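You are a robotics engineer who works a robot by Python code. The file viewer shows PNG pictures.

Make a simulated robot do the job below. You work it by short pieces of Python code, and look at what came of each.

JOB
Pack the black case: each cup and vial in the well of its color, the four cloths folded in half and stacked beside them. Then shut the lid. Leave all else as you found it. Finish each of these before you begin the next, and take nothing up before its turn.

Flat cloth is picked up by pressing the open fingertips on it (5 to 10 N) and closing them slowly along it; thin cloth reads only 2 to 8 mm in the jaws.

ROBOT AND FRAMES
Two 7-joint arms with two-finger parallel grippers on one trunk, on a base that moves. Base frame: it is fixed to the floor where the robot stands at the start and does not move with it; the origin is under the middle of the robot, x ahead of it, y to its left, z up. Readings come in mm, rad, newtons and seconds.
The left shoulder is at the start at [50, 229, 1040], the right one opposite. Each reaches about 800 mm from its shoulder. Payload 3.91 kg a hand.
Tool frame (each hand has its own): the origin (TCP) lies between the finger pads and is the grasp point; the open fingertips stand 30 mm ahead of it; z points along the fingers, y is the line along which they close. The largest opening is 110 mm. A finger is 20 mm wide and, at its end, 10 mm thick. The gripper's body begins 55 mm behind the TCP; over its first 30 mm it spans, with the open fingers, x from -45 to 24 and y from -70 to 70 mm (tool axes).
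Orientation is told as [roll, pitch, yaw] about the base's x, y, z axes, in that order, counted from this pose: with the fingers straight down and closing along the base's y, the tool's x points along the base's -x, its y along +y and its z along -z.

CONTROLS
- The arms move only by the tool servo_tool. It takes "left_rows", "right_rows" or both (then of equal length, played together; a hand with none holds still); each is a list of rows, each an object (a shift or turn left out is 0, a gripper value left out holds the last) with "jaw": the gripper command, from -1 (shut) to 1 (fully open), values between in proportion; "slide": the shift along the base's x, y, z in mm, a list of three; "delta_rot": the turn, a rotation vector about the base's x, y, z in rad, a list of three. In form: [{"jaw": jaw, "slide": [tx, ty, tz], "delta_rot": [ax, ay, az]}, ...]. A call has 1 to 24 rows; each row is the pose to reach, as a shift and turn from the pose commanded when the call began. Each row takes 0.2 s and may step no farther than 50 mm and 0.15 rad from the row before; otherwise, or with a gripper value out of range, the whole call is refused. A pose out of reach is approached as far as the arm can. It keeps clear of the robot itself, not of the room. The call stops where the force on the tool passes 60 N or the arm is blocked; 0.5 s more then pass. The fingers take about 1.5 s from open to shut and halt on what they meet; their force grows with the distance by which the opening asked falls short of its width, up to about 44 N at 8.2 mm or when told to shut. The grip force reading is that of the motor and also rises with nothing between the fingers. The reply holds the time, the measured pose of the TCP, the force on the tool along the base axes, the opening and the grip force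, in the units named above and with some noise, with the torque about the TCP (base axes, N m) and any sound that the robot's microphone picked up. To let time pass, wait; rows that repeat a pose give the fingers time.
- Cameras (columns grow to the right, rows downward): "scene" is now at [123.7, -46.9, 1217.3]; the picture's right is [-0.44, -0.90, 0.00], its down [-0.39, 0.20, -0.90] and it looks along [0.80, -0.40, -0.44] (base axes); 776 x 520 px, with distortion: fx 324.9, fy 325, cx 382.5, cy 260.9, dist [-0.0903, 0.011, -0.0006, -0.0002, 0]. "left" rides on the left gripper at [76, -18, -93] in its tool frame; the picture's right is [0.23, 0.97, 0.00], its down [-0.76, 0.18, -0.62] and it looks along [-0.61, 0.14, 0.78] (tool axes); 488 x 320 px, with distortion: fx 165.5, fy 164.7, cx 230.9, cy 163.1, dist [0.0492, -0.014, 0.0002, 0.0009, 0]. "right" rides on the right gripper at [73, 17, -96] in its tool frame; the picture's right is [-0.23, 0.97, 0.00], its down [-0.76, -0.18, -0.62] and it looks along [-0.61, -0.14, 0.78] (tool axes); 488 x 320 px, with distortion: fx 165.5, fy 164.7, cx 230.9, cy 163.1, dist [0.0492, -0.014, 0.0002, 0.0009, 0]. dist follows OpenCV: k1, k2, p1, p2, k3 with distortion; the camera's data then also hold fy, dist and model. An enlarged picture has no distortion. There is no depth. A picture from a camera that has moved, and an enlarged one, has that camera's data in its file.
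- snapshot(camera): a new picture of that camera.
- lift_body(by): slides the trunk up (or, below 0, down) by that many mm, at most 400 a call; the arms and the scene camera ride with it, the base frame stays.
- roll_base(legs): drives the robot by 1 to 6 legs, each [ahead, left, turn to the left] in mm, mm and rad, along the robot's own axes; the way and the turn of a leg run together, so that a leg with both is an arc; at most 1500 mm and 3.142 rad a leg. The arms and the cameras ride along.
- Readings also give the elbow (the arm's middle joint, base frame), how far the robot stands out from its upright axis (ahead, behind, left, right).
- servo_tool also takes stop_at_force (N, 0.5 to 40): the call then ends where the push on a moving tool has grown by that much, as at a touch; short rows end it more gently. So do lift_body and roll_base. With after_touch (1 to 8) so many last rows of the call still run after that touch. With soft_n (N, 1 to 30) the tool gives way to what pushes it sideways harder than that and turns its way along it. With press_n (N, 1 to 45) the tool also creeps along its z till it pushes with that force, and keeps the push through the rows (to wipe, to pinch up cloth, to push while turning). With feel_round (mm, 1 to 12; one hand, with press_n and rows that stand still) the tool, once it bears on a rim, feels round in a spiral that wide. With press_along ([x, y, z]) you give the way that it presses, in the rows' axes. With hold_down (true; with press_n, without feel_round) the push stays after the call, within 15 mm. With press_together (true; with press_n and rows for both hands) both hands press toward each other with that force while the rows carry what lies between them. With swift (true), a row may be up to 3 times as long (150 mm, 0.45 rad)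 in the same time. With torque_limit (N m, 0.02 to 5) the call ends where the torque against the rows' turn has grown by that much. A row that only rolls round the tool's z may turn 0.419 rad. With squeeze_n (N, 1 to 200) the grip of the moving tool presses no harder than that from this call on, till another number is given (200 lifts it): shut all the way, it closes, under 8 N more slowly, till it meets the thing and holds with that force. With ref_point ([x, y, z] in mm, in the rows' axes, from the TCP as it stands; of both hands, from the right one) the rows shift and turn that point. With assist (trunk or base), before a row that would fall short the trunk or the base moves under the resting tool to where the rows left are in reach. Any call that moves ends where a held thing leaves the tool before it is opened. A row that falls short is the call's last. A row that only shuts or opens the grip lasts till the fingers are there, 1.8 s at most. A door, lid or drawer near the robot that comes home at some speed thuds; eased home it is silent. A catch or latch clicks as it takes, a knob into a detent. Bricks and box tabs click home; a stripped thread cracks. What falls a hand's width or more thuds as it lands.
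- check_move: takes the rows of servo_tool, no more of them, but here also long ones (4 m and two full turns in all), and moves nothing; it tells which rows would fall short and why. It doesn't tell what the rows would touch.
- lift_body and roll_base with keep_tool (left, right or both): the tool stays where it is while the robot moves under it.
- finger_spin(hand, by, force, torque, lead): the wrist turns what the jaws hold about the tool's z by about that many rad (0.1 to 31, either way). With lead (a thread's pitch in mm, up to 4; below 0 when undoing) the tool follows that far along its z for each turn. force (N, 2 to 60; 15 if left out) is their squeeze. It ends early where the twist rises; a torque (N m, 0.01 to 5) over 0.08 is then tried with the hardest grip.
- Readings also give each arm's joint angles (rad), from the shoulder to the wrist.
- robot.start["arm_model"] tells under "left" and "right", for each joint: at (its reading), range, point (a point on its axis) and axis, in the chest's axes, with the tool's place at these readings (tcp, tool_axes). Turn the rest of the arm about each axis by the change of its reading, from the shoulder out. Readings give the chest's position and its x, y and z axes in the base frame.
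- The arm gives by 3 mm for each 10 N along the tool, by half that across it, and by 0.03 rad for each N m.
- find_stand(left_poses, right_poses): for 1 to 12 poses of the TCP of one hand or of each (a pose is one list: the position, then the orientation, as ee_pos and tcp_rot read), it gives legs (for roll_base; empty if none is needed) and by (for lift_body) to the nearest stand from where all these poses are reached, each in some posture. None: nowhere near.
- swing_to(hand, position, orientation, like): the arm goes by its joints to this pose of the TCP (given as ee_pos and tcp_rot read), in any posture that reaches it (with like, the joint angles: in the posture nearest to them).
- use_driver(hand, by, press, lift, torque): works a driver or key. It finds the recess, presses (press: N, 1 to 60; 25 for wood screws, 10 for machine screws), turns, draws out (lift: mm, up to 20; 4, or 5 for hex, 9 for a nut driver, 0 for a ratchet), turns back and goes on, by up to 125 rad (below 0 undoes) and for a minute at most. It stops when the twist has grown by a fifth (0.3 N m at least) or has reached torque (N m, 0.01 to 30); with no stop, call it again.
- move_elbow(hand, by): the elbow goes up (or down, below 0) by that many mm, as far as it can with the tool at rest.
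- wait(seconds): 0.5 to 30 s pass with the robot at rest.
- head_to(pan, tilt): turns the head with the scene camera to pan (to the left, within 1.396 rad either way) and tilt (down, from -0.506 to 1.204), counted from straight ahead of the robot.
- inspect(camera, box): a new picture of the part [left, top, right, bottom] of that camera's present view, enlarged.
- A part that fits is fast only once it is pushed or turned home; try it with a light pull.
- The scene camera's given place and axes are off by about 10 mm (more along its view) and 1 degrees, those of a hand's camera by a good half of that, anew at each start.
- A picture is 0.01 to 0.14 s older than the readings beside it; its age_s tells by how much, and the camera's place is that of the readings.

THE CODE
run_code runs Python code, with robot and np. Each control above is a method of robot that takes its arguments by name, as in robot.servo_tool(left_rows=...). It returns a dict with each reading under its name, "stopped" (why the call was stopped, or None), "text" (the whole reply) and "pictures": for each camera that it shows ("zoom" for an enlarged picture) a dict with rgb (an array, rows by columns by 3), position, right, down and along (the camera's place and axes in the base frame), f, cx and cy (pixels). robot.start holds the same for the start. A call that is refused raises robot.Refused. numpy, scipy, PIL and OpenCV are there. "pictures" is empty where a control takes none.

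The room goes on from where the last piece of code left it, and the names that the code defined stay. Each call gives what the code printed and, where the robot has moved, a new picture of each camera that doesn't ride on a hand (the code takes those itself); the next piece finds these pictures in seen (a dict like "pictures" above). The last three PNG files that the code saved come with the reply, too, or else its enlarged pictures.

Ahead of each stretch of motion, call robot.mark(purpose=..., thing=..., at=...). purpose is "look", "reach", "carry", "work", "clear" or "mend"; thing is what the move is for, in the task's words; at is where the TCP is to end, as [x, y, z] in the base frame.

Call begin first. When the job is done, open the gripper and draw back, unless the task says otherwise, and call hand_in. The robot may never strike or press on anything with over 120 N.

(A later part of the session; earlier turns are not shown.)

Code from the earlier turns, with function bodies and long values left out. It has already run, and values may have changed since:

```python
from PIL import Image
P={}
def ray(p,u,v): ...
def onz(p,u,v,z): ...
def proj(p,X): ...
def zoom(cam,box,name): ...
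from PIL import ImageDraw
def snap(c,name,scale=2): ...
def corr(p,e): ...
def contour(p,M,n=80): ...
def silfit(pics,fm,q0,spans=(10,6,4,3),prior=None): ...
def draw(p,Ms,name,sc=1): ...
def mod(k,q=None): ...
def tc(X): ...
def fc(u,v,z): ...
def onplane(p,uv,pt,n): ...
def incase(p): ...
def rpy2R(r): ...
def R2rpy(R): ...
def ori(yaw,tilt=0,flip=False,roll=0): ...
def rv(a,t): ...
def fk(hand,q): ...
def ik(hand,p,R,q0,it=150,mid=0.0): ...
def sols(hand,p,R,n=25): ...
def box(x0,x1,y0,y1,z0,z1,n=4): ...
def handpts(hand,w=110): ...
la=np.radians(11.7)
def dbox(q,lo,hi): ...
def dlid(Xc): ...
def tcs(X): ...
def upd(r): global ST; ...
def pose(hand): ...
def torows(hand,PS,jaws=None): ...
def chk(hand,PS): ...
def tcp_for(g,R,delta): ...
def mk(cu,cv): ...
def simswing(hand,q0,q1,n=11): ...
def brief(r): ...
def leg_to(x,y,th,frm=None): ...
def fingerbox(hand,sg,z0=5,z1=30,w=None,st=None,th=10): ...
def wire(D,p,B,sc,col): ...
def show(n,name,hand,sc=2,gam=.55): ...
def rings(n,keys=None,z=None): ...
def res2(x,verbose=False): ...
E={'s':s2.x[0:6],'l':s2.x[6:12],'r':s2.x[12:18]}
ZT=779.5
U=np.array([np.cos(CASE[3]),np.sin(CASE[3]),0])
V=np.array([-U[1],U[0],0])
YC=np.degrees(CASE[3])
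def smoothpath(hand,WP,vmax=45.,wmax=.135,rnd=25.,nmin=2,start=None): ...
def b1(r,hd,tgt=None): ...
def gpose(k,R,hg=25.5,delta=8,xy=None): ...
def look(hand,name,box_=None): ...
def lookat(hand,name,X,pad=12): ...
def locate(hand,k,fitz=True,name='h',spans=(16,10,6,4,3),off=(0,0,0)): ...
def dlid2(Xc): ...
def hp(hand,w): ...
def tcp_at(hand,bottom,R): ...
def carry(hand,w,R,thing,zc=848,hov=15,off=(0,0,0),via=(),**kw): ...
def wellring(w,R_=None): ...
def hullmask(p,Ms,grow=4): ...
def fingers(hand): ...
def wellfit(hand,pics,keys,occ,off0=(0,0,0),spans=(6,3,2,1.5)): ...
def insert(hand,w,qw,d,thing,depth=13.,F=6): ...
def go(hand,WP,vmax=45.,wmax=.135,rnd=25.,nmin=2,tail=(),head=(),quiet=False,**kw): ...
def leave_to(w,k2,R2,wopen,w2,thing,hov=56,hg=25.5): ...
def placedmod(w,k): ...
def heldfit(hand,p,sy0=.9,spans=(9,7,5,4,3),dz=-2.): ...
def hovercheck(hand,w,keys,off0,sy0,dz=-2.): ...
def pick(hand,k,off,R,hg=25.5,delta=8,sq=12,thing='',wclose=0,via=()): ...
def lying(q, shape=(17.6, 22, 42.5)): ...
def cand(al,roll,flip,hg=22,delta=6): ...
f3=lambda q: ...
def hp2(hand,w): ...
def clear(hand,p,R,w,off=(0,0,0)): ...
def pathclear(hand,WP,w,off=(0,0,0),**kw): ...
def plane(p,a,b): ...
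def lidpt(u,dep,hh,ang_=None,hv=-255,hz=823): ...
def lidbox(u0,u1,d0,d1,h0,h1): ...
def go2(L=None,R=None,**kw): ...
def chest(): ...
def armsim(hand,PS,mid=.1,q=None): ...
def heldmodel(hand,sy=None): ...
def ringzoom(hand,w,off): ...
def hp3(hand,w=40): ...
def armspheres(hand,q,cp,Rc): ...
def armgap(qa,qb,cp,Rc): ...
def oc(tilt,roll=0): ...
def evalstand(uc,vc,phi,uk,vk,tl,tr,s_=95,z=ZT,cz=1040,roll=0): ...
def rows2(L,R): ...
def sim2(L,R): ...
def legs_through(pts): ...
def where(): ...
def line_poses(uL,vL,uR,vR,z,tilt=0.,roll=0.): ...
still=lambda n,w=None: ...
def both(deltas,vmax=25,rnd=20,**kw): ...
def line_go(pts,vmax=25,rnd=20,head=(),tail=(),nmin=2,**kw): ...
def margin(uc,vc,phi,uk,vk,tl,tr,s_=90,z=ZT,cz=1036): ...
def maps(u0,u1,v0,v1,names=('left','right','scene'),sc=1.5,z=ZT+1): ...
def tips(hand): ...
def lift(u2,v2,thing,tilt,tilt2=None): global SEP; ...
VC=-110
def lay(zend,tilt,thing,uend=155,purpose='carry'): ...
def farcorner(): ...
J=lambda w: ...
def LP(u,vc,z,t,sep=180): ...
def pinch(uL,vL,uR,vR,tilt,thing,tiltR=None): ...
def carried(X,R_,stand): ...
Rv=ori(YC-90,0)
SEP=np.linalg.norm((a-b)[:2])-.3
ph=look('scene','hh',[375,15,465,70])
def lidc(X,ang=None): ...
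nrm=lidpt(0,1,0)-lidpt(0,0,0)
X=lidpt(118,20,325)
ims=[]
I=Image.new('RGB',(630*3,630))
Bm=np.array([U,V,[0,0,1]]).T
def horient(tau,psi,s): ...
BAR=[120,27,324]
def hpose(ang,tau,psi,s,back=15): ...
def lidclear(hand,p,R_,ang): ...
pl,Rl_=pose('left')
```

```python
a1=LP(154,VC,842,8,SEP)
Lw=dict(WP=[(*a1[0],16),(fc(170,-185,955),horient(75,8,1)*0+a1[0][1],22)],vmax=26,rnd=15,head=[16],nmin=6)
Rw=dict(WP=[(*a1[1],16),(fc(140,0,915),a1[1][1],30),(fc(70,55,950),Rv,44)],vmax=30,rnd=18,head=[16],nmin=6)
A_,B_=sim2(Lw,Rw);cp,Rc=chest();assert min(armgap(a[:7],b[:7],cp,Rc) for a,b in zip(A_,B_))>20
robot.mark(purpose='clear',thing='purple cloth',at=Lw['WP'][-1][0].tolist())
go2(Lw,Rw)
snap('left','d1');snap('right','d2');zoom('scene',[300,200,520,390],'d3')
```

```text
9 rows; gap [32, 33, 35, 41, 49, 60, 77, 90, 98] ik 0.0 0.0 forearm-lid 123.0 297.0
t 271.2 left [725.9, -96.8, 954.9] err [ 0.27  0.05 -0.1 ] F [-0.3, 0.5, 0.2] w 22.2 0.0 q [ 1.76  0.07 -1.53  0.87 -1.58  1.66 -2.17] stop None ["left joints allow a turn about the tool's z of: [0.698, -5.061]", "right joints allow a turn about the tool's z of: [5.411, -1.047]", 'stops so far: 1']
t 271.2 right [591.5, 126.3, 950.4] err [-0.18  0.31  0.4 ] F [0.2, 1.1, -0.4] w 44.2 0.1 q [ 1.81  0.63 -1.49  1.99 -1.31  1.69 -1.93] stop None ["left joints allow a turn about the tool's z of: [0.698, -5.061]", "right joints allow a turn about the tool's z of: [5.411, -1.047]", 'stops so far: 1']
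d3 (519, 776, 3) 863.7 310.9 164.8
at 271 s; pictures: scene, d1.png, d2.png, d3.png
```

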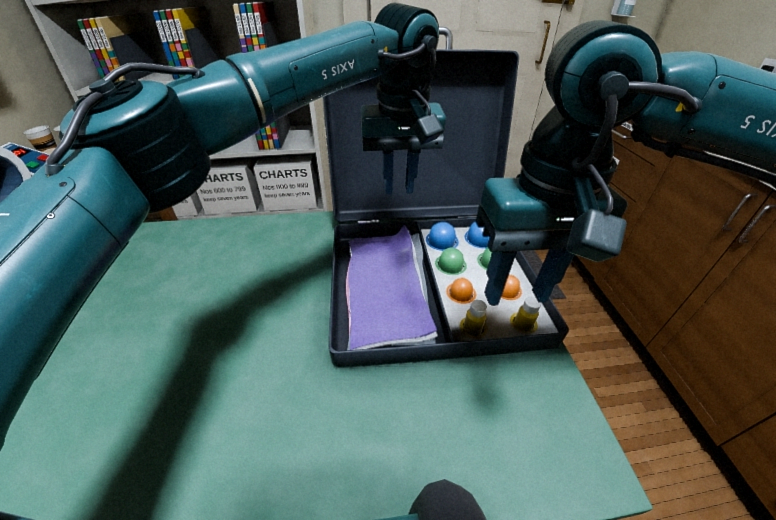

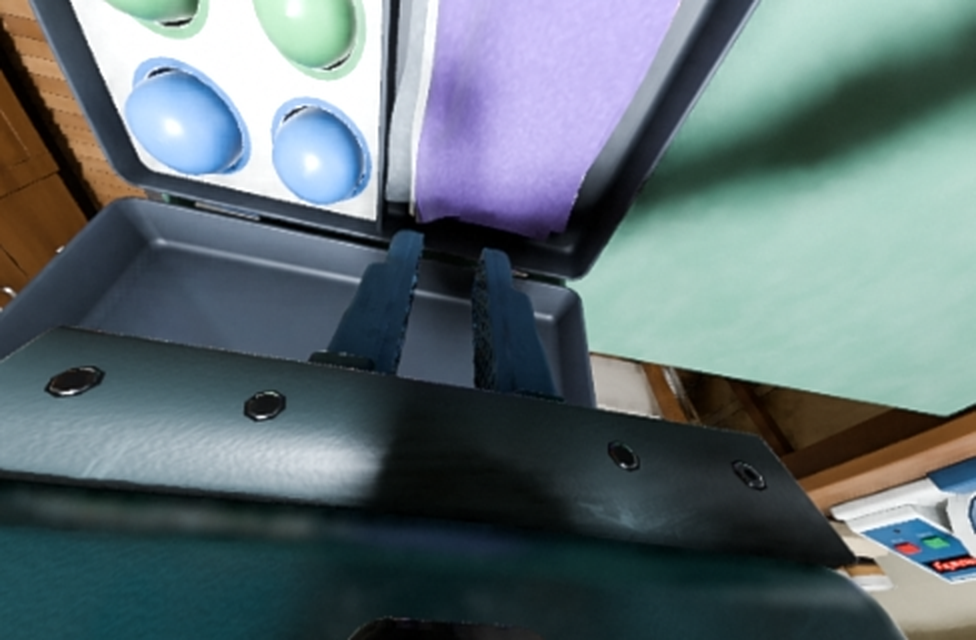

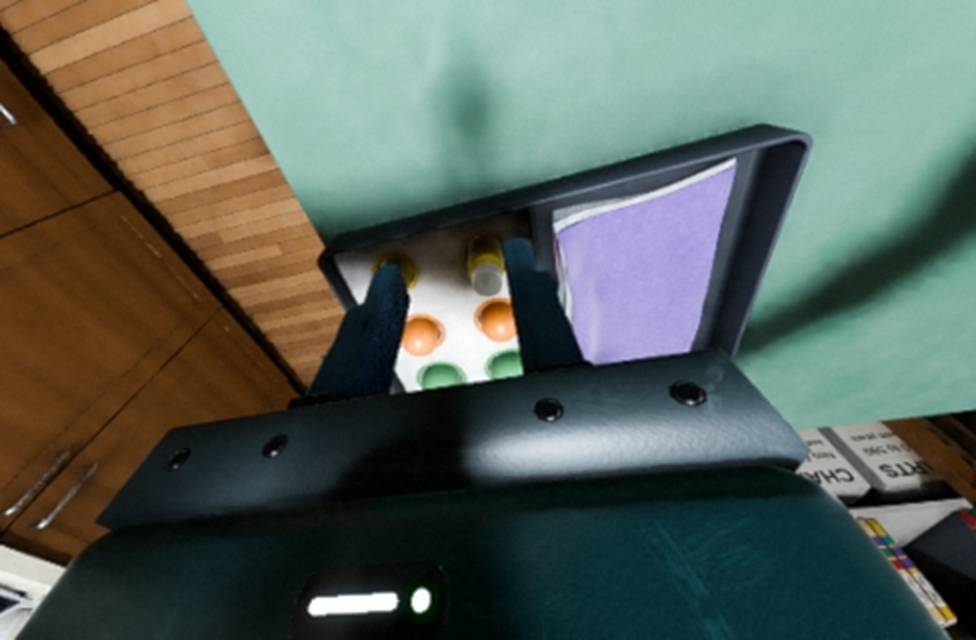

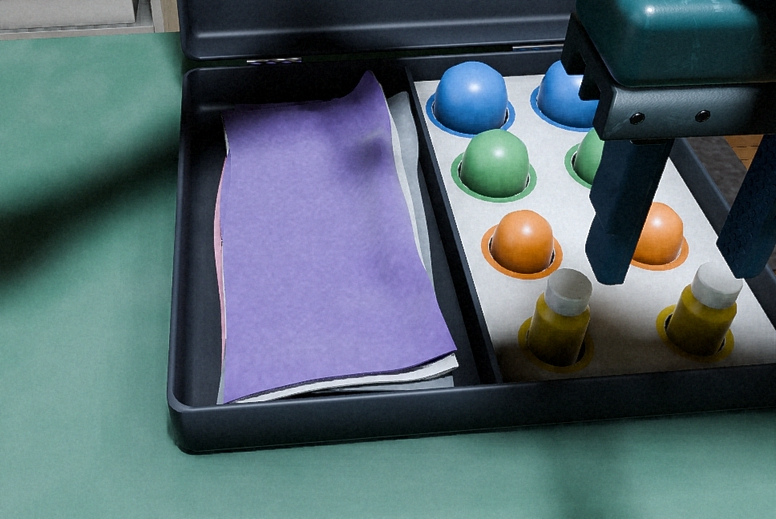

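```python
pa=look('scene','ha',[375,210,435,260]);Image.fromarray((255*(pa['rgb']/255.)**.8).astype('u1')).save('d1.png')
pb=look('left','hb',[180,75,250,125]);Image.fromarray((255*(pb['rgb']/255.)**.8).astype('u1')).resize((976,642),Image.LANCZOS).save('d2.png');print(pb['rgb'].shape)
pc=look('right','hc',[255,85,335,185]);Image.fromarray((255*(pc['rgb']/255.)**.8).astype('u1')).resize((976,642),Image.LANCZOS).save('d3.png')
```

```text
(321, 488, 3)
at 271 s; pictures: d1.png, d2.png, d3.png
```

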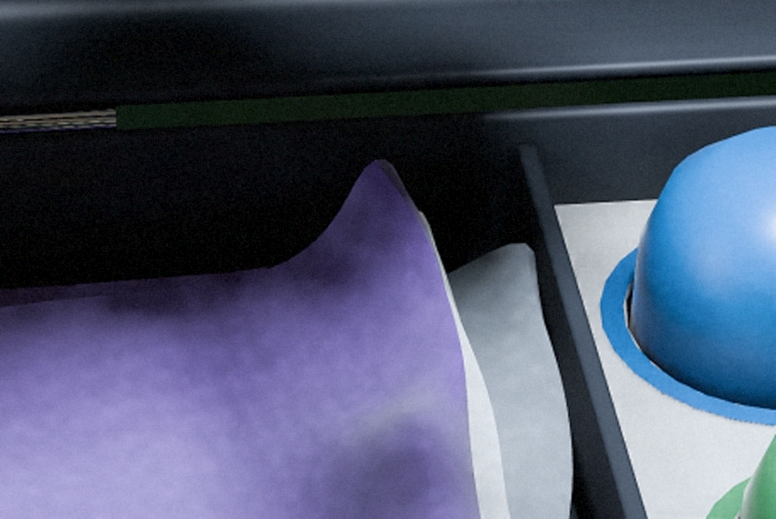

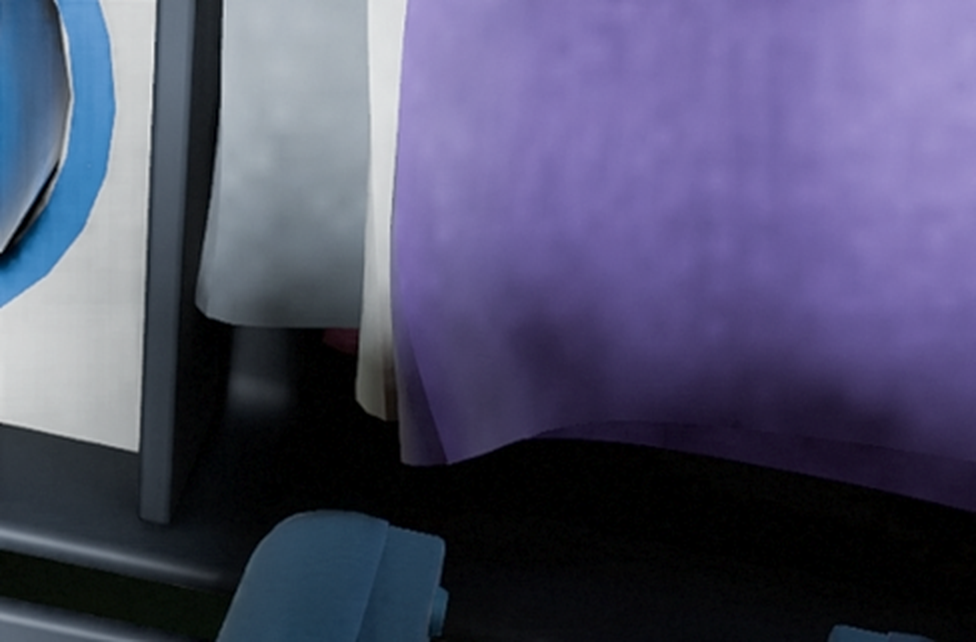

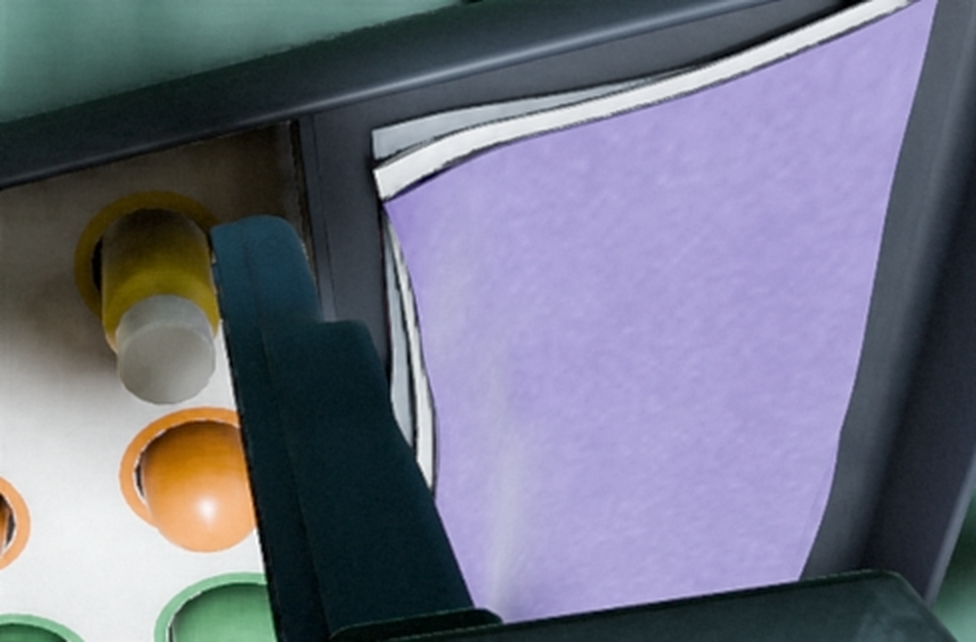

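```python
def tri2(p1,uv1,p2,uv2):
    A_=np.zeros((3,3));b=np.zeros(3)
    for p,uv in((p1,uv1),(p2,uv2)):
        r=ray(p,*uv);r=r/np.linalg.norm(r);M=np.eye(3)-np.outer(r,r);A_+=M;b+=M@np.array(p['position'])
    return tc(np.linalg.solve(A_,b)).round(1)
print('purple',tri2(pa,(381,160),pb,(446/2,463/2)),'white',tri2(pa,(421,213),pb,(385/2,420/2)),'grey',tri2(pa,(520,243),pb,(212/2,319/2)),'divider',tri2(pa,(526,145),pb,(155/2,522/2)))
print('flat',tc(onz(pa,270,268,795)))
```

```text
purple [ 152.7 -228.7  827.8] white [ 144.2 -234.7  811. ] grey [ 124.4 -231.1  804.9] divider [ 120.2 -254.1  811.5]
flat [ 169.33 -240.78  795.  ]
at 271 s; pictures: none, as the robot has not moved
```

```python
Rt=ori(YC-90,11)
def tp(u,v,z): return fc(u,v,z+2)-Rt[:,2]*30
WP=[(tp(186,-214,845),Rt,22),(tp(182,-216,813),Rt,22),(tp(166,-216,806),Rt,22),(tp(159,-216,798),Rt,22)]
PS,_=smoothpath('left',WP,15,.1,6);A_=armsim('left',PS,mid=.03);print(len(PS),A_[:,7].max(),A_[-1,:7].round(2),min(dlid2(tcs(hp3('left',22)@R_.T+p_)).min() for p_,R_ in PS))
robot.mark(purpose='work',thing='purple cloth',at=WP[-1][0].tolist())
r=go('left',WP,vmax=15,wmax=.1,rnd=6)
r=upd(robot.servo_tool(left_rows=still(4),press_n=4,press_along=[0,0,-1]));b1(r,'left');print(tips('left'))
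snap('left','d1');zoom('scene',[345,200,455,275],'d3')
```

```text
11 0.011367195040892768 [ 1.59  0.02 -1.71  0.79 -1.62  1.38 -2.18] 29.516978539524203
t 273.9 left [718.7, -124.1, 829.4] err [ 0.27 -0.64 -0.05] F [-0.3, 0.6, 0.4] w 22.2 0.1 q [ 1.56  0.02 -1.62  0.78 -1.7   1.41 -2.19] stop None ["left joints allow a turn about the tool's z of: [0.698, -5.236]", 'stops so far: 1']
t 274.8 left [718.8, -124.1, 825.9]  F [-0.1, 0.3, 2.6] w 22.2 0.0 q [ 1.55  0.02 -1.62  0.78 -1.7   1.4  -2.19] stop None ["left joints allow a turn about the tool's z of: [0.698, -5.236]", 'stops so far: 1']
[ 159.2  -216.81  796.47]
d3 (519, 776, 3) 2235.6 266.4 422.1
at 275 s; pictures: scene, d1.png, d3.png
```

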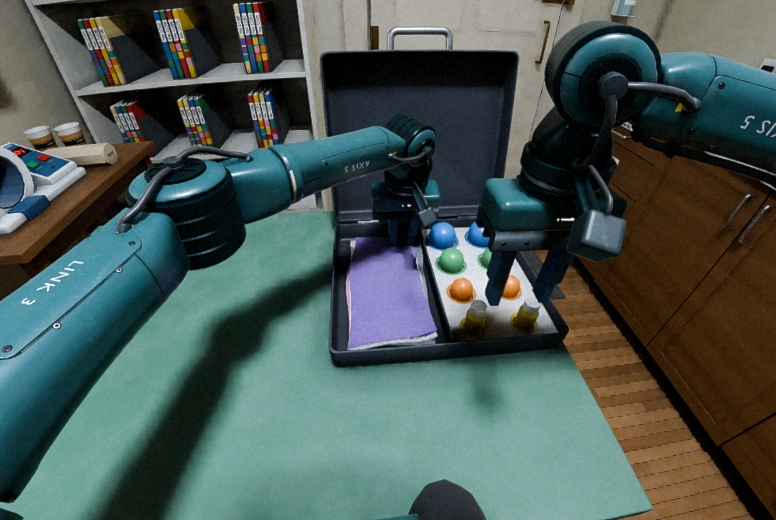

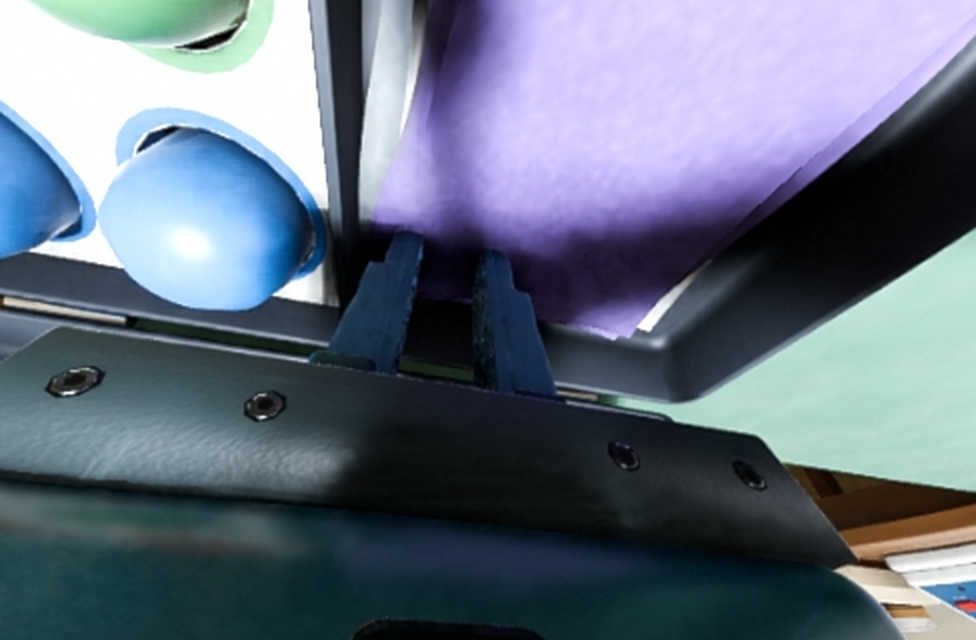

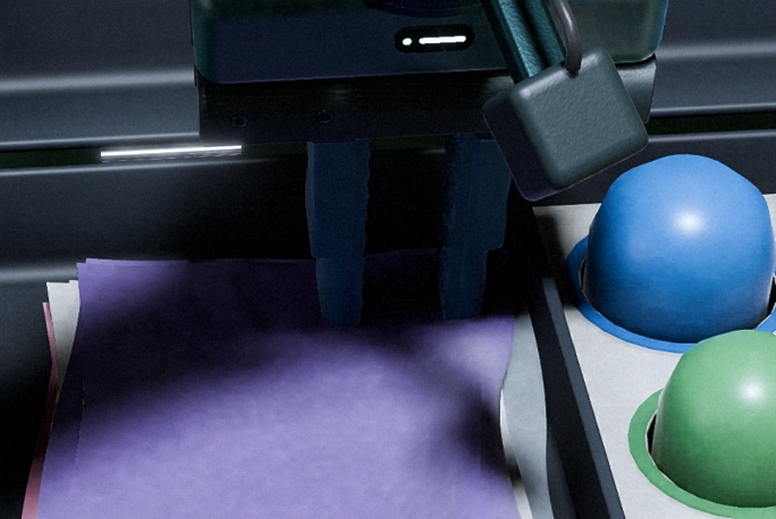

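```python
def hp4(hand,w):
    cy=-18 if hand=='left' else 17;h=w/2
    f=[box(-10,10,h,h+10,8,30,3),box(-10,10,h,h+16,-20,8,3),box(-10,10,h,h+22,-55,-20,3)];f+= [x*[1,-1,1] for x in f]
    return np.r_[np.vstack(f),box(-24,24,-73,73,-115,-55,7),box(-46,-24,-30,10,-110,-55,3),box(66,98,cy-15,cy+15,-125,-84,3),box(30,85,cy-8,cy+8,-150,-115,3),box(-42,42,-42,42,-230,-115,4)]
def lidclear(hand,p,R_,ang,w=22):
    Xc=tcs(hp4(hand,w)@R_.T+p);a_=np.radians(ang);a=Xc[:,1]+255;b=Xc[:,2]-823
    q=np.c_[Xc[:,0],-a*np.cos(a_)-b*np.sin(a_),-a*np.sin(a_)+b*np.cos(a_)];d=dbox(q,[-53,0,0],[290,40,294])
    return float(d[:162].min().round(1)),float(d[162:].min().round(1)),float((Xc[:,2].min()-ZT).round())
PSI=24
pl,Rl_=pose('left');pr,Rr2=pose('right')
pre=hpose(11.7,25,PSI,-1,68);mid=hpose(11.7,25,PSI,-1,135)
Lw=dict(WP=[(pl+fc(5,8,75)-fc(0,0,0),Rl_,22),(mid[0]-[0,0,10],mid[1],23),(*pre,23)],vmax=42,wmax=.14,rnd=25)
Rw=dict(WP=[(fc(-140,135,965),Rv,44)],vmax=30,nmin=9)
A_,B_=sim2(Lw,Rw);PL,PR=rows2(Lw,Rw)
for (p_,R_),o in zip(PL,A_): print(tc(p_).round(),dlid2(tcs(hp4('left',22)@R_.T+p_)).min().round(),o[:9].round(2))
print(B_[-1].round(2))
for a in np.linspace(11.7,-90,11): print(round(a),lidclear('left',*hpose(a,25+(11.7-a)/101.7*20,PSI,-1),a,11))
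print(lidclear('left',*hpose(11.7,25,PSI,-1),11.7,23))
```

```text
17 rows; gap [133, 136, 153, 177, 202, 229, 258, 281, 297, 301, 306, 312, 320, 327, 333, 341, 345] ik 0.0 0.0 forearm-lid 122.0 373.0
[ 161. -209.  848.] 31.0 [  1.6    0.04  -1.64   0.82  -1.66   1.43  -2.18   0.01 121.8 ]
[ 163. -205.  887.] 48.0 [  1.68   0.06  -1.64   0.86  -1.61   1.47  -2.16   0.01 133.83]
[ 165. -205.  916.] 70.0 [  1.73   0.1   -1.63   0.91  -1.58   1.46  -2.09   0.01 143.5 ]
[ 166. -207.  939.] 82.0 [  1.76   0.16  -1.61   0.99  -1.56   1.41  -1.98   0.01 152.24]
[ 167. -210.  961.] 82.0 [  1.78   0.21  -1.59   1.05  -1.56   1.36  -1.86   0.   161.64]
[ 167. -213.  984.] 82.0 [  1.81   0.26  -1.57   1.11  -1.57   1.3   -1.74   0.   171.71]
[ 168. -215. 1006.] 77.0 [  1.83   0.3   -1.55   1.17  -1.59   1.25  -1.62   0.   182.94]
[ 169. -218. 1029.] 73.0 [  1.85   0.33  -1.54   1.22  -1.62   1.2   -1.49   0.   194.93]
[ 170. -221. 1051.] 76.0 [  1.87   0.36  -1.52   1.26  -1.66   1.15  -1.36   0.   207.25]
[ 171. -223. 1074.] 68.0 [  1.89   0.39  -1.51   1.3   -1.72   1.11  -1.22   0.   219.59]
[ 172. -226. 1097.] 54.0 [  1.91   0.4   -1.5    1.32  -1.78   1.07  -1.07   0.   231.73]
[ 173. -229. 1119.] 51.0 [  1.93   0.41  -1.49   1.35  -1.85   1.04  -0.92   0.   243.52]
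[ 174. -231. 1142.] 52.0 [  1.95   0.41  -1.48   1.36  -1.94   1.03  -0.77   0.   254.86]
[ 174. -234. 1164.] 55.0 [  1.97   0.4   -1.48   1.36  -2.02   1.02  -0.61   0.   265.37]
[ 167. -251. 1172.] 42.0 [  1.96   0.36  -1.49   1.28  -2.07   0.99  -0.56   0.   253.67]
[ 155. -277. 1165.] 17.0 [  1.94   0.28  -1.5    1.13  -2.05   0.92  -0.62   0.   225.27]
[ 148. -291. 1161.] 5.0 [  1.93   0.23  -1.51   1.04  -2.03   0.89  -0.66   0.   209.61]
[   1.98    1.35   -1.58    2.14   -1.28    1.84   -2.48    0.01  455.05 -302.14  372.82 1068.26]
12 (9.6, 36.3, 312.0)
2 (8.4, 43.9, 326.0)
-9 (6.9, 51.8, 330.0)
-19 (6.4, 58.9, 324.0)
-29 (7.0, 65.3, 308.0)
-39 (8.7, 70.8, 283.0)
-49 (11.3, 74.5, 249.0)
-59 (10.1, 73.4, 208.0)
-70 (7.9, 69.1, 158.0)
-80 (6.7, 63.5, 104.0)
-90 (6.5, 57.3, 47.0)
(3.8, 36.3, 312.0)
at 275 s; pictures: none, as the robot has not moved
```

```python
pre=hpose(11.7,25,PSI,-1,70)
Lw=dict(WP=[(pl+fc(5,8,75)-fc(0,0,0),Rl_,21),(mid[0]-[0,0,10],mid[1],21),(*pre,21)],vmax=42,wmax=.14,rnd=25)
robot.mark(purpose='reach',thing='lid',at=pre[0].tolist())
go2(Lw,Rw)
p=look('left','h1');Image.fromarray(p['rgb']).resize((976,640),Image.LANCZOS).save('d1.png')
zoom('scene',[300,200,520,390],'d2');ps=look('scene','hs',[330,0,480,100]);Image.fromarray(ps['rgb']).save('d3.png')
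```

```text
t 278.7 left [719.6, -203.0, 1160.6] err [ 0.07  0.06 -1.22] F [-0.3, 0.2, 0.2] w 21.2 0.1 q [ 1.84  0.23 -1.33  1.05 -2.14  0.97 -0.72] stop None ["left joints allow a turn about the tool's z of: [2.443, -4.189]", "right joints allow a turn about the tool's z of: [5.411, -0.524]", 'stops so far: 1']
t 278.7 right [372.6, 174.7, 965.2] err [0.35 0.21 0.2 ] F [0.2, 0.8, -0.5] w 44.2 0.1 q [ 1.82  1.34 -1.4   2.14 -1.29  1.88 -2.47] stop None ["left joints allow a turn about the tool's z of: [2.443, -4.189]", "right joints allow a turn about the tool's z of: [5.411, -0.524]", 'stops so far: 1']
d2 (519, 776, 3) 863.7 310.9 164.8
at 279 s; pictures: scene, d1.png, d2.png, d3.png
```

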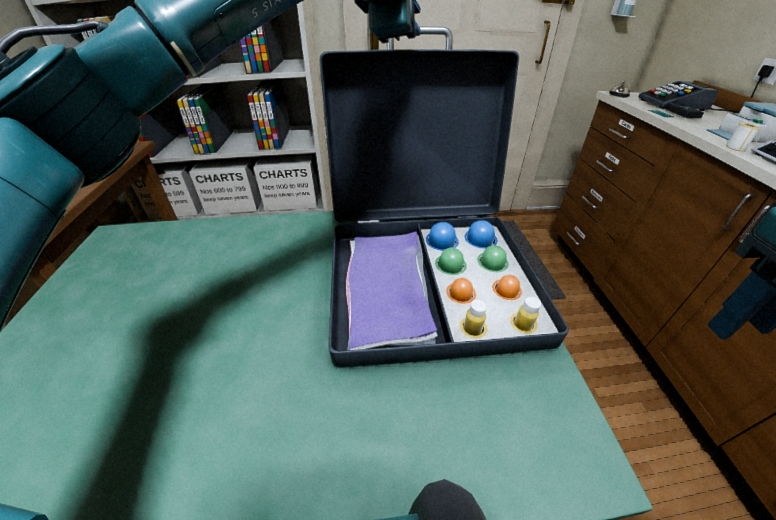

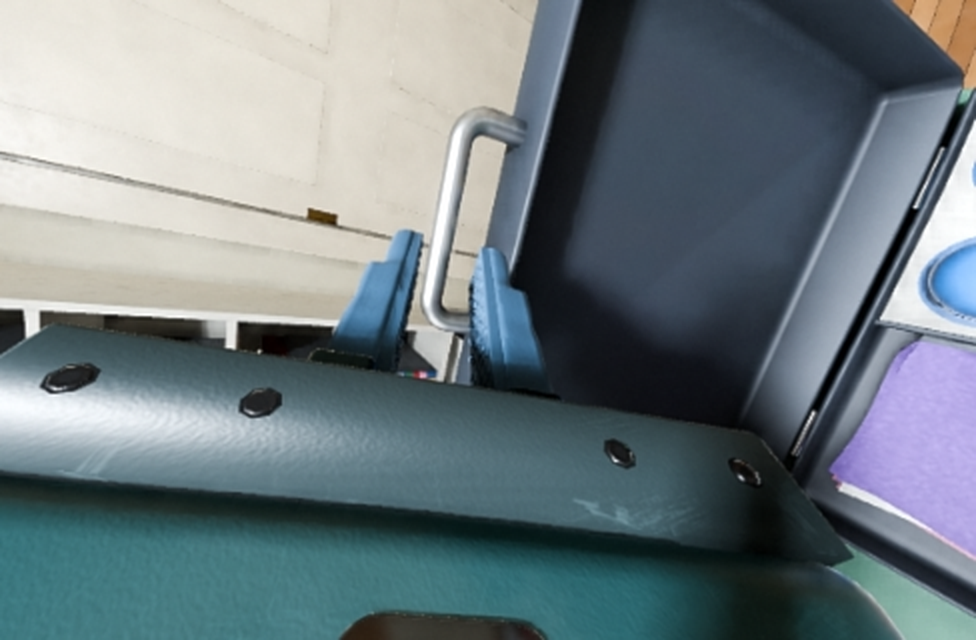

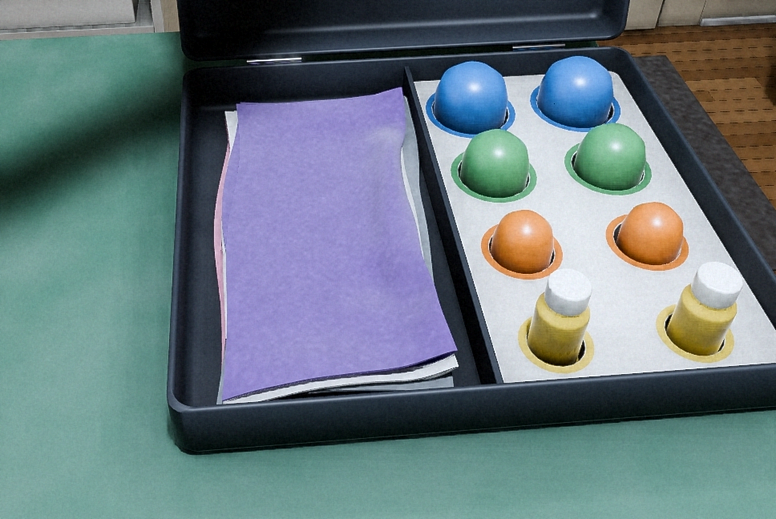

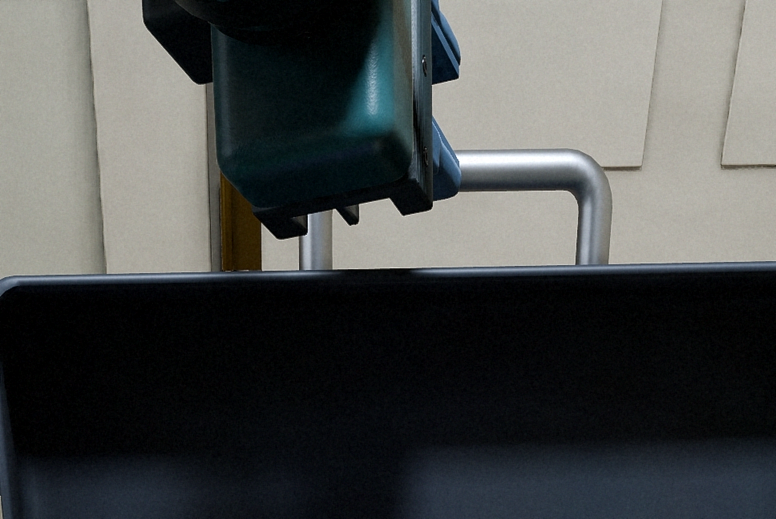

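```python
p=look('left','h2',[180,35,310,185]);S=2
I=Image.fromarray(p['rgb']).resize((p['rgb'].shape[1]*S,p['rgb'].shape[0]*S),Image.LANCZOS);D_=ImageDraw.Draw(I)
def pt(X): q=np.ravel(proj(p,X));return((q[0]+.5)*S,(q[1]+.5)*S)
for dep,col in((20,'lime'),(27,'red')):
    D_.line([pt(lidpt(70,dep,294)),pt(lidpt(70,dep,324)),pt(lidpt(168,dep,324)),pt(lidpt(168,dep,294))],fill=col)
for dep in(0,40): D_.line([pt(lidpt(30,dep,294)),pt(lidpt(200,dep,294))],fill='magenta')
I.save('d1.png');print(I.size)
```

```text
(976, 642)
at 279 s; pictures: d1.png
```

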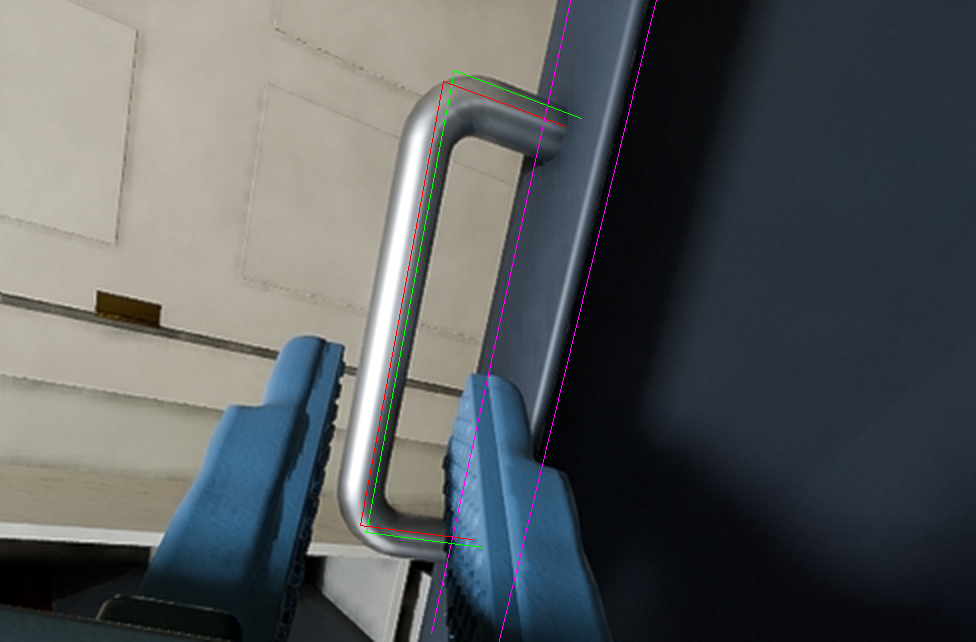

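```python
from scipy.optimize import least_squares
def dline(p,uv,A_,B_):
    r=ray(p,*uv);o=np.array(p['position']);n=np.cross(r,B_-A_);n/=np.linalg.norm(n);return (A_-o)@n
def res(x):
    u0,u1,dep,h=x;o=[]
    bar=(lidpt(0,dep,h),lidpt(100,dep,h));l0=(lidpt(u0,dep,290),lidpt(u0,dep,330));l1=(lidpt(u1,dep,290),lidpt(u1,dep,330))
    for uv in((419,180),(397,310),(372,470)): o.append(dline(p,(uv[0]/2-.5,uv[1]/2-.5),*bar))
    for uv in((495,111),(540,129)): o.append(dline(p,(uv[0]/2-.5,uv[1]/2-.5),*l0))
    o.append(dline(p,(415/2-.5,536/2-.5),*l1))
    o+=[.5*dline(ph,(380,158),*bar),.5*dline(ph,(131,280),*l1),.5*dline(ph,(631,280),*l0)]
    return o
s_=least_squares(res,[70,168,27,324]);print(s_.x.round(1),np.round(s_.fun,1))
u0,u1,dep,h=s_.x;Xb=lidpt((u0+u1)/2,dep,h);pl,Rl_=pose('left');print('bar in tool',(Rl_.T@(Xb-pl)).round(1),tc(Xb))
bar=(lidpt(0,dep,h),lidpt(100,dep,h));print('radius',dline(p,(373/2-.5,310/2-.5),*bar),dline(p,(419/2-.5,310/2-.5),*bar))
# lid top wall: rim edge and outer edge
for uv in((612,130),(560,350)): print('rim',lidc(onplane(p,(uv[0]/2,uv[1]/2),lidpt(0,0,0),nrm)).round(1))
nh=lidpt(0,0,1)-lidpt(0,0,0)
for uv in((540,90),(487,330)): print('outer',lidc(onplane(p,(uv[0]/2,uv[1]/2),lidpt(0,0,294),nh)).round(1))
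print('leg foot',lidc(onplane(p,(566/2,130/2),lidpt(0,dep-5,0),nrm)).round(1))
```

```text
[ 71.5 169.   27.7 324.4] [-0.7 -0.2  0.9  0.3  0.6  0.2  0.1 -0.4 -1.6]
bar in tool [-0.6 -1.9 70. ] [ 120.22 -347.9  1135.01]
radius -5.557631325324127 4.669480081970639
rim [ 77.6   0.  296.3]
rim [119.5   0.  296.1]
outer [ 57.9  45.7 294. ]
outer [115.7  46.3 294. ]
leg foot [ 72.3  22.7 295.4]
at 279 s; pictures: none, as the robot has not moved
```

```python
BAR=[120.2,27.7,324.6]
g=hpose(11.7,25,PSI,-1,14)
robot.mark(purpose='reach',thing='lid',at=g[0].tolist())
r=go('left',[(*g,21)],vmax=14,stop_at_force=5)
print(r['stopped'])
p=look('left','h2',[160,60,310,210]);Image.fromarray(p['rgb']).resize((976,642),Image.LANCZOS).save('d1.png')
pl,Rl_=pose('left');print('bar in tool',(Rl_.T@(Xb-pl)).round(1))
```

```text
t 281.3 left [704.3, -253.1, 1139.9] err [ 0.22 -0.08 -0.74] F [-0.3, 0.3, 0.5] w 21.2 0.1 q [ 1.81  0.04 -1.32  0.66 -2.09  0.83 -0.9 ] stop None ["left joints allow a turn about the tool's z of: [2.094, -4.189]", 'stops so far: 1']
None
bar in tool [ 0.3 -0.4 13.7]
at 281 s; pictures: scene, d1.png
```

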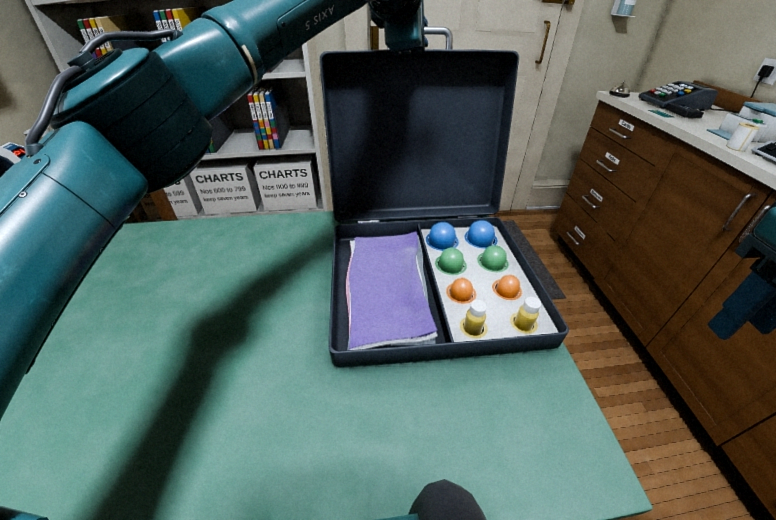

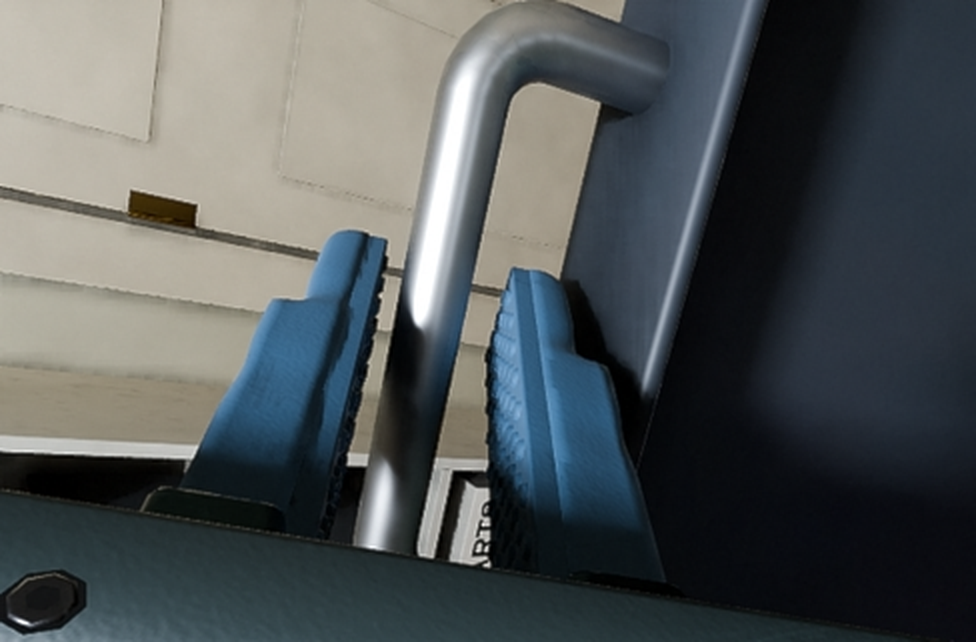

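```python
robot.mark(purpose='work',thing='lid',at=hpose(-90,45,PSI,-1,14)[0].tolist())
r=upd(robot.servo_tool(left_rows=still(2,0),squeeze_n=15));b1(r,'left')
assert 6<r['left_grip_width']<14
tauf=lambda a:25+(11.7-a)/101.7*20
def arc(angs,**kw):
    PS=[hpose(a,tauf(a),PSI,-1,14) for a in angs]
    rows=torows('left',PS,[None]*len(PS));c=robot.check_move(left_rows=rows);assert 'fall short' not in c['text'],c['text']
    r=upd(robot.servo_tool(left_rows=rows,**kw));b1(r,'left',PS[-1][0]);F=Bm.T@np.array(r['left_force']);a=np.radians(angs[-1])
    print('F case',F.round(1),'radial',round(F@[0,-np.sin(a),np.cos(a)],1),'closing',round(F@[0,np.cos(a),np.sin(a)],1));return r
if np.linalg.norm(r['left_force'])<8:
    r=arc([10.9,10,9.1,8.2,7.3,6.4],stop_at_force=12)
p=look('left','h2',[160,60,310,210]);Image.fromarray(p['rgb']).resize((976,642),Image.LANCZOS).save('d1.png')
```

```text
t 282.7 left [704.2, -253.1, 1140.9]  F [-0.3, -1.6, 3.2] w 11.9 13.6 q [ 1.81  0.04 -1.32  0.66 -2.09  0.82 -0.91] stop None ["left joints allow a turn about the tool's z of: [2.094, -4.189]", 'stops so far: 1']
t 284.4 left [699.5, -223.8, 1148.4] err [-0.33  0.4   0.3 ] F [1.2, -0.9, 2.4] w 11.8 13.3 q [ 1.83  0.11 -1.35  0.87 -2.13  0.92 -0.77] stop None ["left joints allow a turn about the tool's z of: [2.269, -4.014]", 'stops so far: 1']
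F case [ 1.1 -1.1  2.4] radial 2.5 closing -0.8
at 284 s; pictures: scene, d1.png
```

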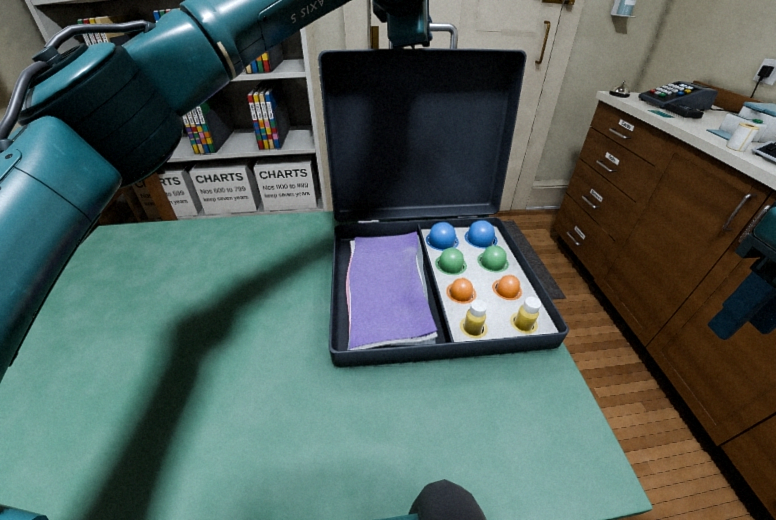

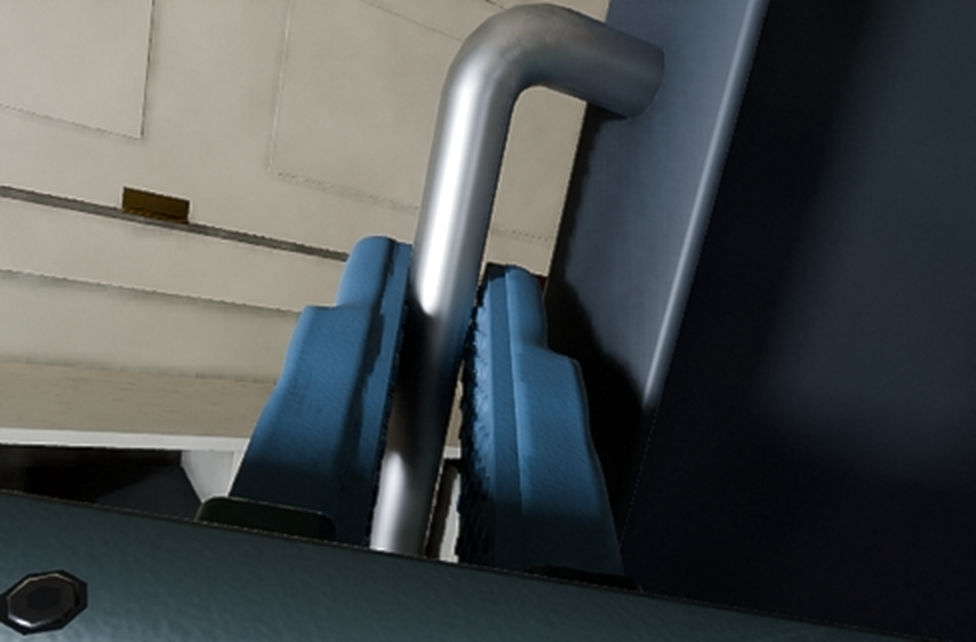

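```python
def ease(a0,a1,n,w0=(.4,.75),w1=(.75,.4)):
    w=np.r_[w0,np.ones(n-len(w0)-len(w1)),w1];return list(a0+(a1-a0)*np.cumsum(w)/w.sum())
r=arc(ease(6.4,-40,12))
p=look('left','h2',[140,40,330,210]);Image.fromarray(p['rgb']).resize((976,642),Image.LANCZOS).save('d1.png')
```

```text
t 287.2 left [662.7, 23.3, 1095.7] err [-0.63  0.07 -1.13] F [-2.4, 0.6, -0.2] w 11.8 13.3 q [ 1.87  0.33 -1.33  1.92 -2.16  1.49 -0.02] stop None ["left joints allow a turn about the tool's z of: [3.316, -3.665]", 'stops so far: 1']
F case [-2.3  0.9 -0.2] radial 0.5 closing 0.9
at 287 s; pictures: scene, d1.png
```

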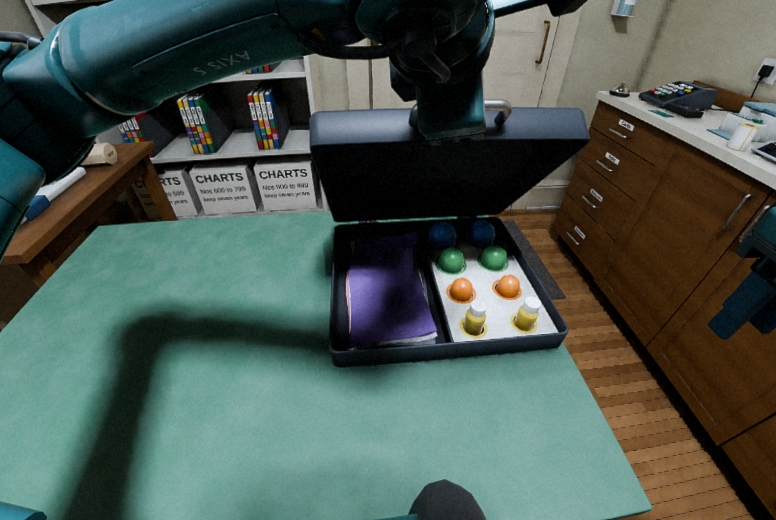

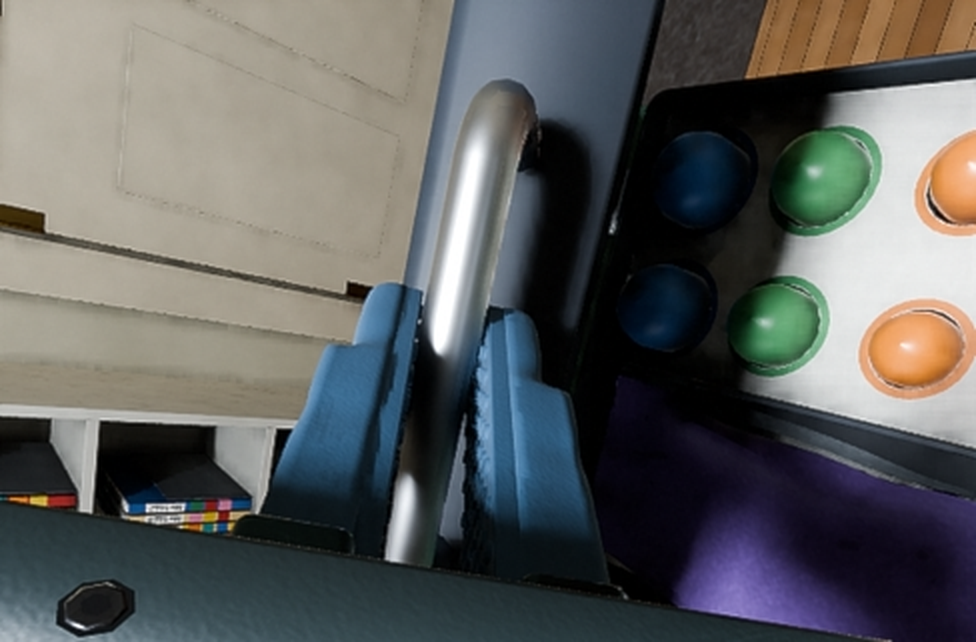

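```python
r=arc(ease(-40,-86,13,w1=(.75,.5,.3)))
assert r['stopped'] is None and np.linalg.norm(r['left_force'])<10
zoom('scene',[300,200,620,410],'d2')
p=look('left','h2');Image.fromarray(p['rgb']).resize((976,642),Image.LANCZOS).save('d1.png')
```

```text
t 290.1 left [644.5, 154.9, 881.8] err [ 0.6  -0.06 -0.39] F [-0.5, 0.8, -1.2] w 11.9 13.3 q [ 1.57  0.18 -1.69  2.32 -2.53  1.66  0.57] stop None ["left joints allow a turn about the tool's z of: [3.665, -2.967]", 'stops so far: 1']
F case [-0.4  0.9 -1.2] radial 0.8 closing 1.3
d2 (519, 776, 3) 740.7 193.0 149.6
at 290 s; pictures: scene, d2.png, d1.png
```

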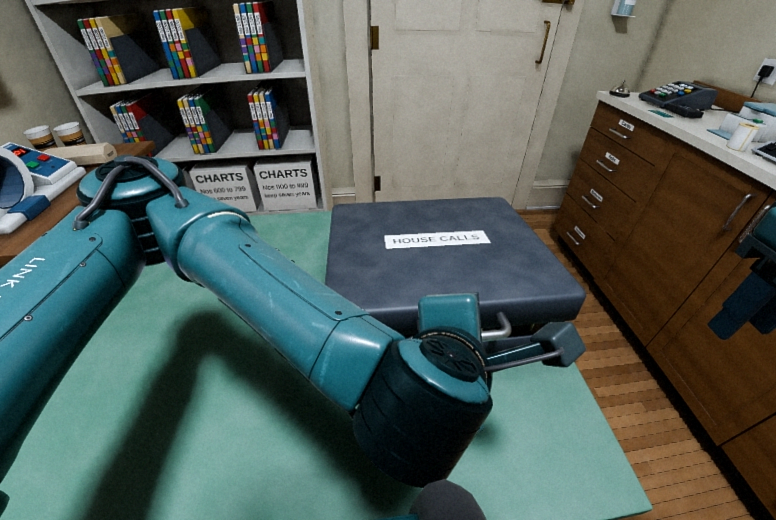

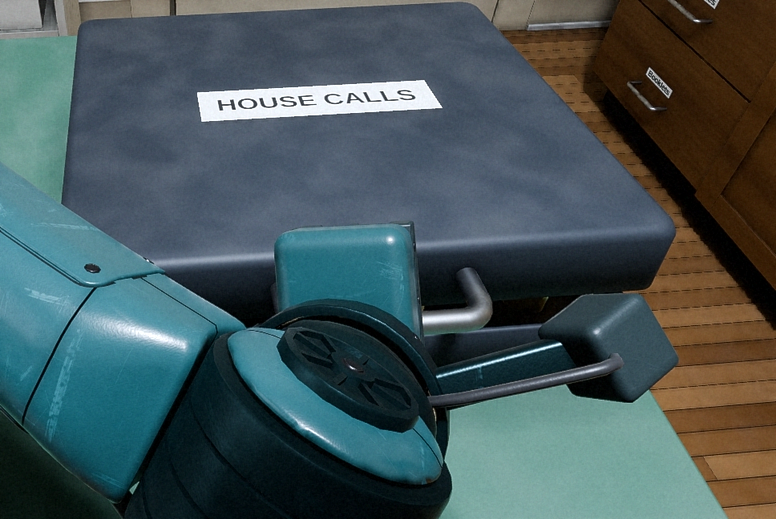

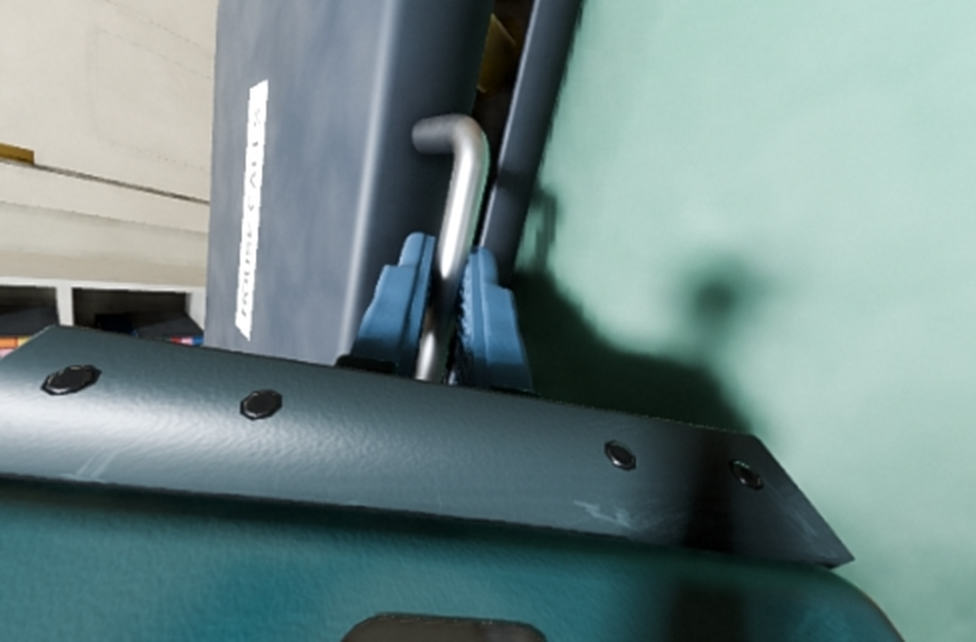

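```python
r=arc([-86.7,-87.4,-88.1,-88.7,-89.2,-89.6,-90,-90.3,-90.6,-90.9,-91.2,-91.5],stop_at_force=6)
pl,Rl_=pose('left');print(tc(pl+Rl_[:,2]*14))
zoom('scene',[460,280,600,380],'d2')
p=look('left','h2',[180,0,340,160]);Image.fromarray(p['rgb']).resize((976,642),Image.LANCZOS).save('d1.png')
```

```text
t 292.1 left [644.1, 156.8, 866.4] err [ 0.66 -1.3  15.12] F [0.8, 0.2, 3.6] w 11.8 13.4 q [ 1.54  0.17 -1.73  2.31 -2.56  1.65  0.59] stop stopped in row 7 (left hand): the force on the tool changed by as much as was asked; the commanded pose now lies on the row's line, as far along as the tool got ["left joints allow a turn about the tool's z of: [3.491, -2.793]", 'stops so far: 1', "stopped in row 7 (left hand): the force on the tool changed by as much as was asked; the commanded pose now lies on the row's line, as far along as the tool got"]
F case [0.8 0.1 3.6] radial -0.0 closing -3.6
[120.65  68.73 857.42]
d2 (519, 776, 3) 1578.0 -360.5 -93.3
at 292 s; pictures: scene, d2.png, d1.png
```

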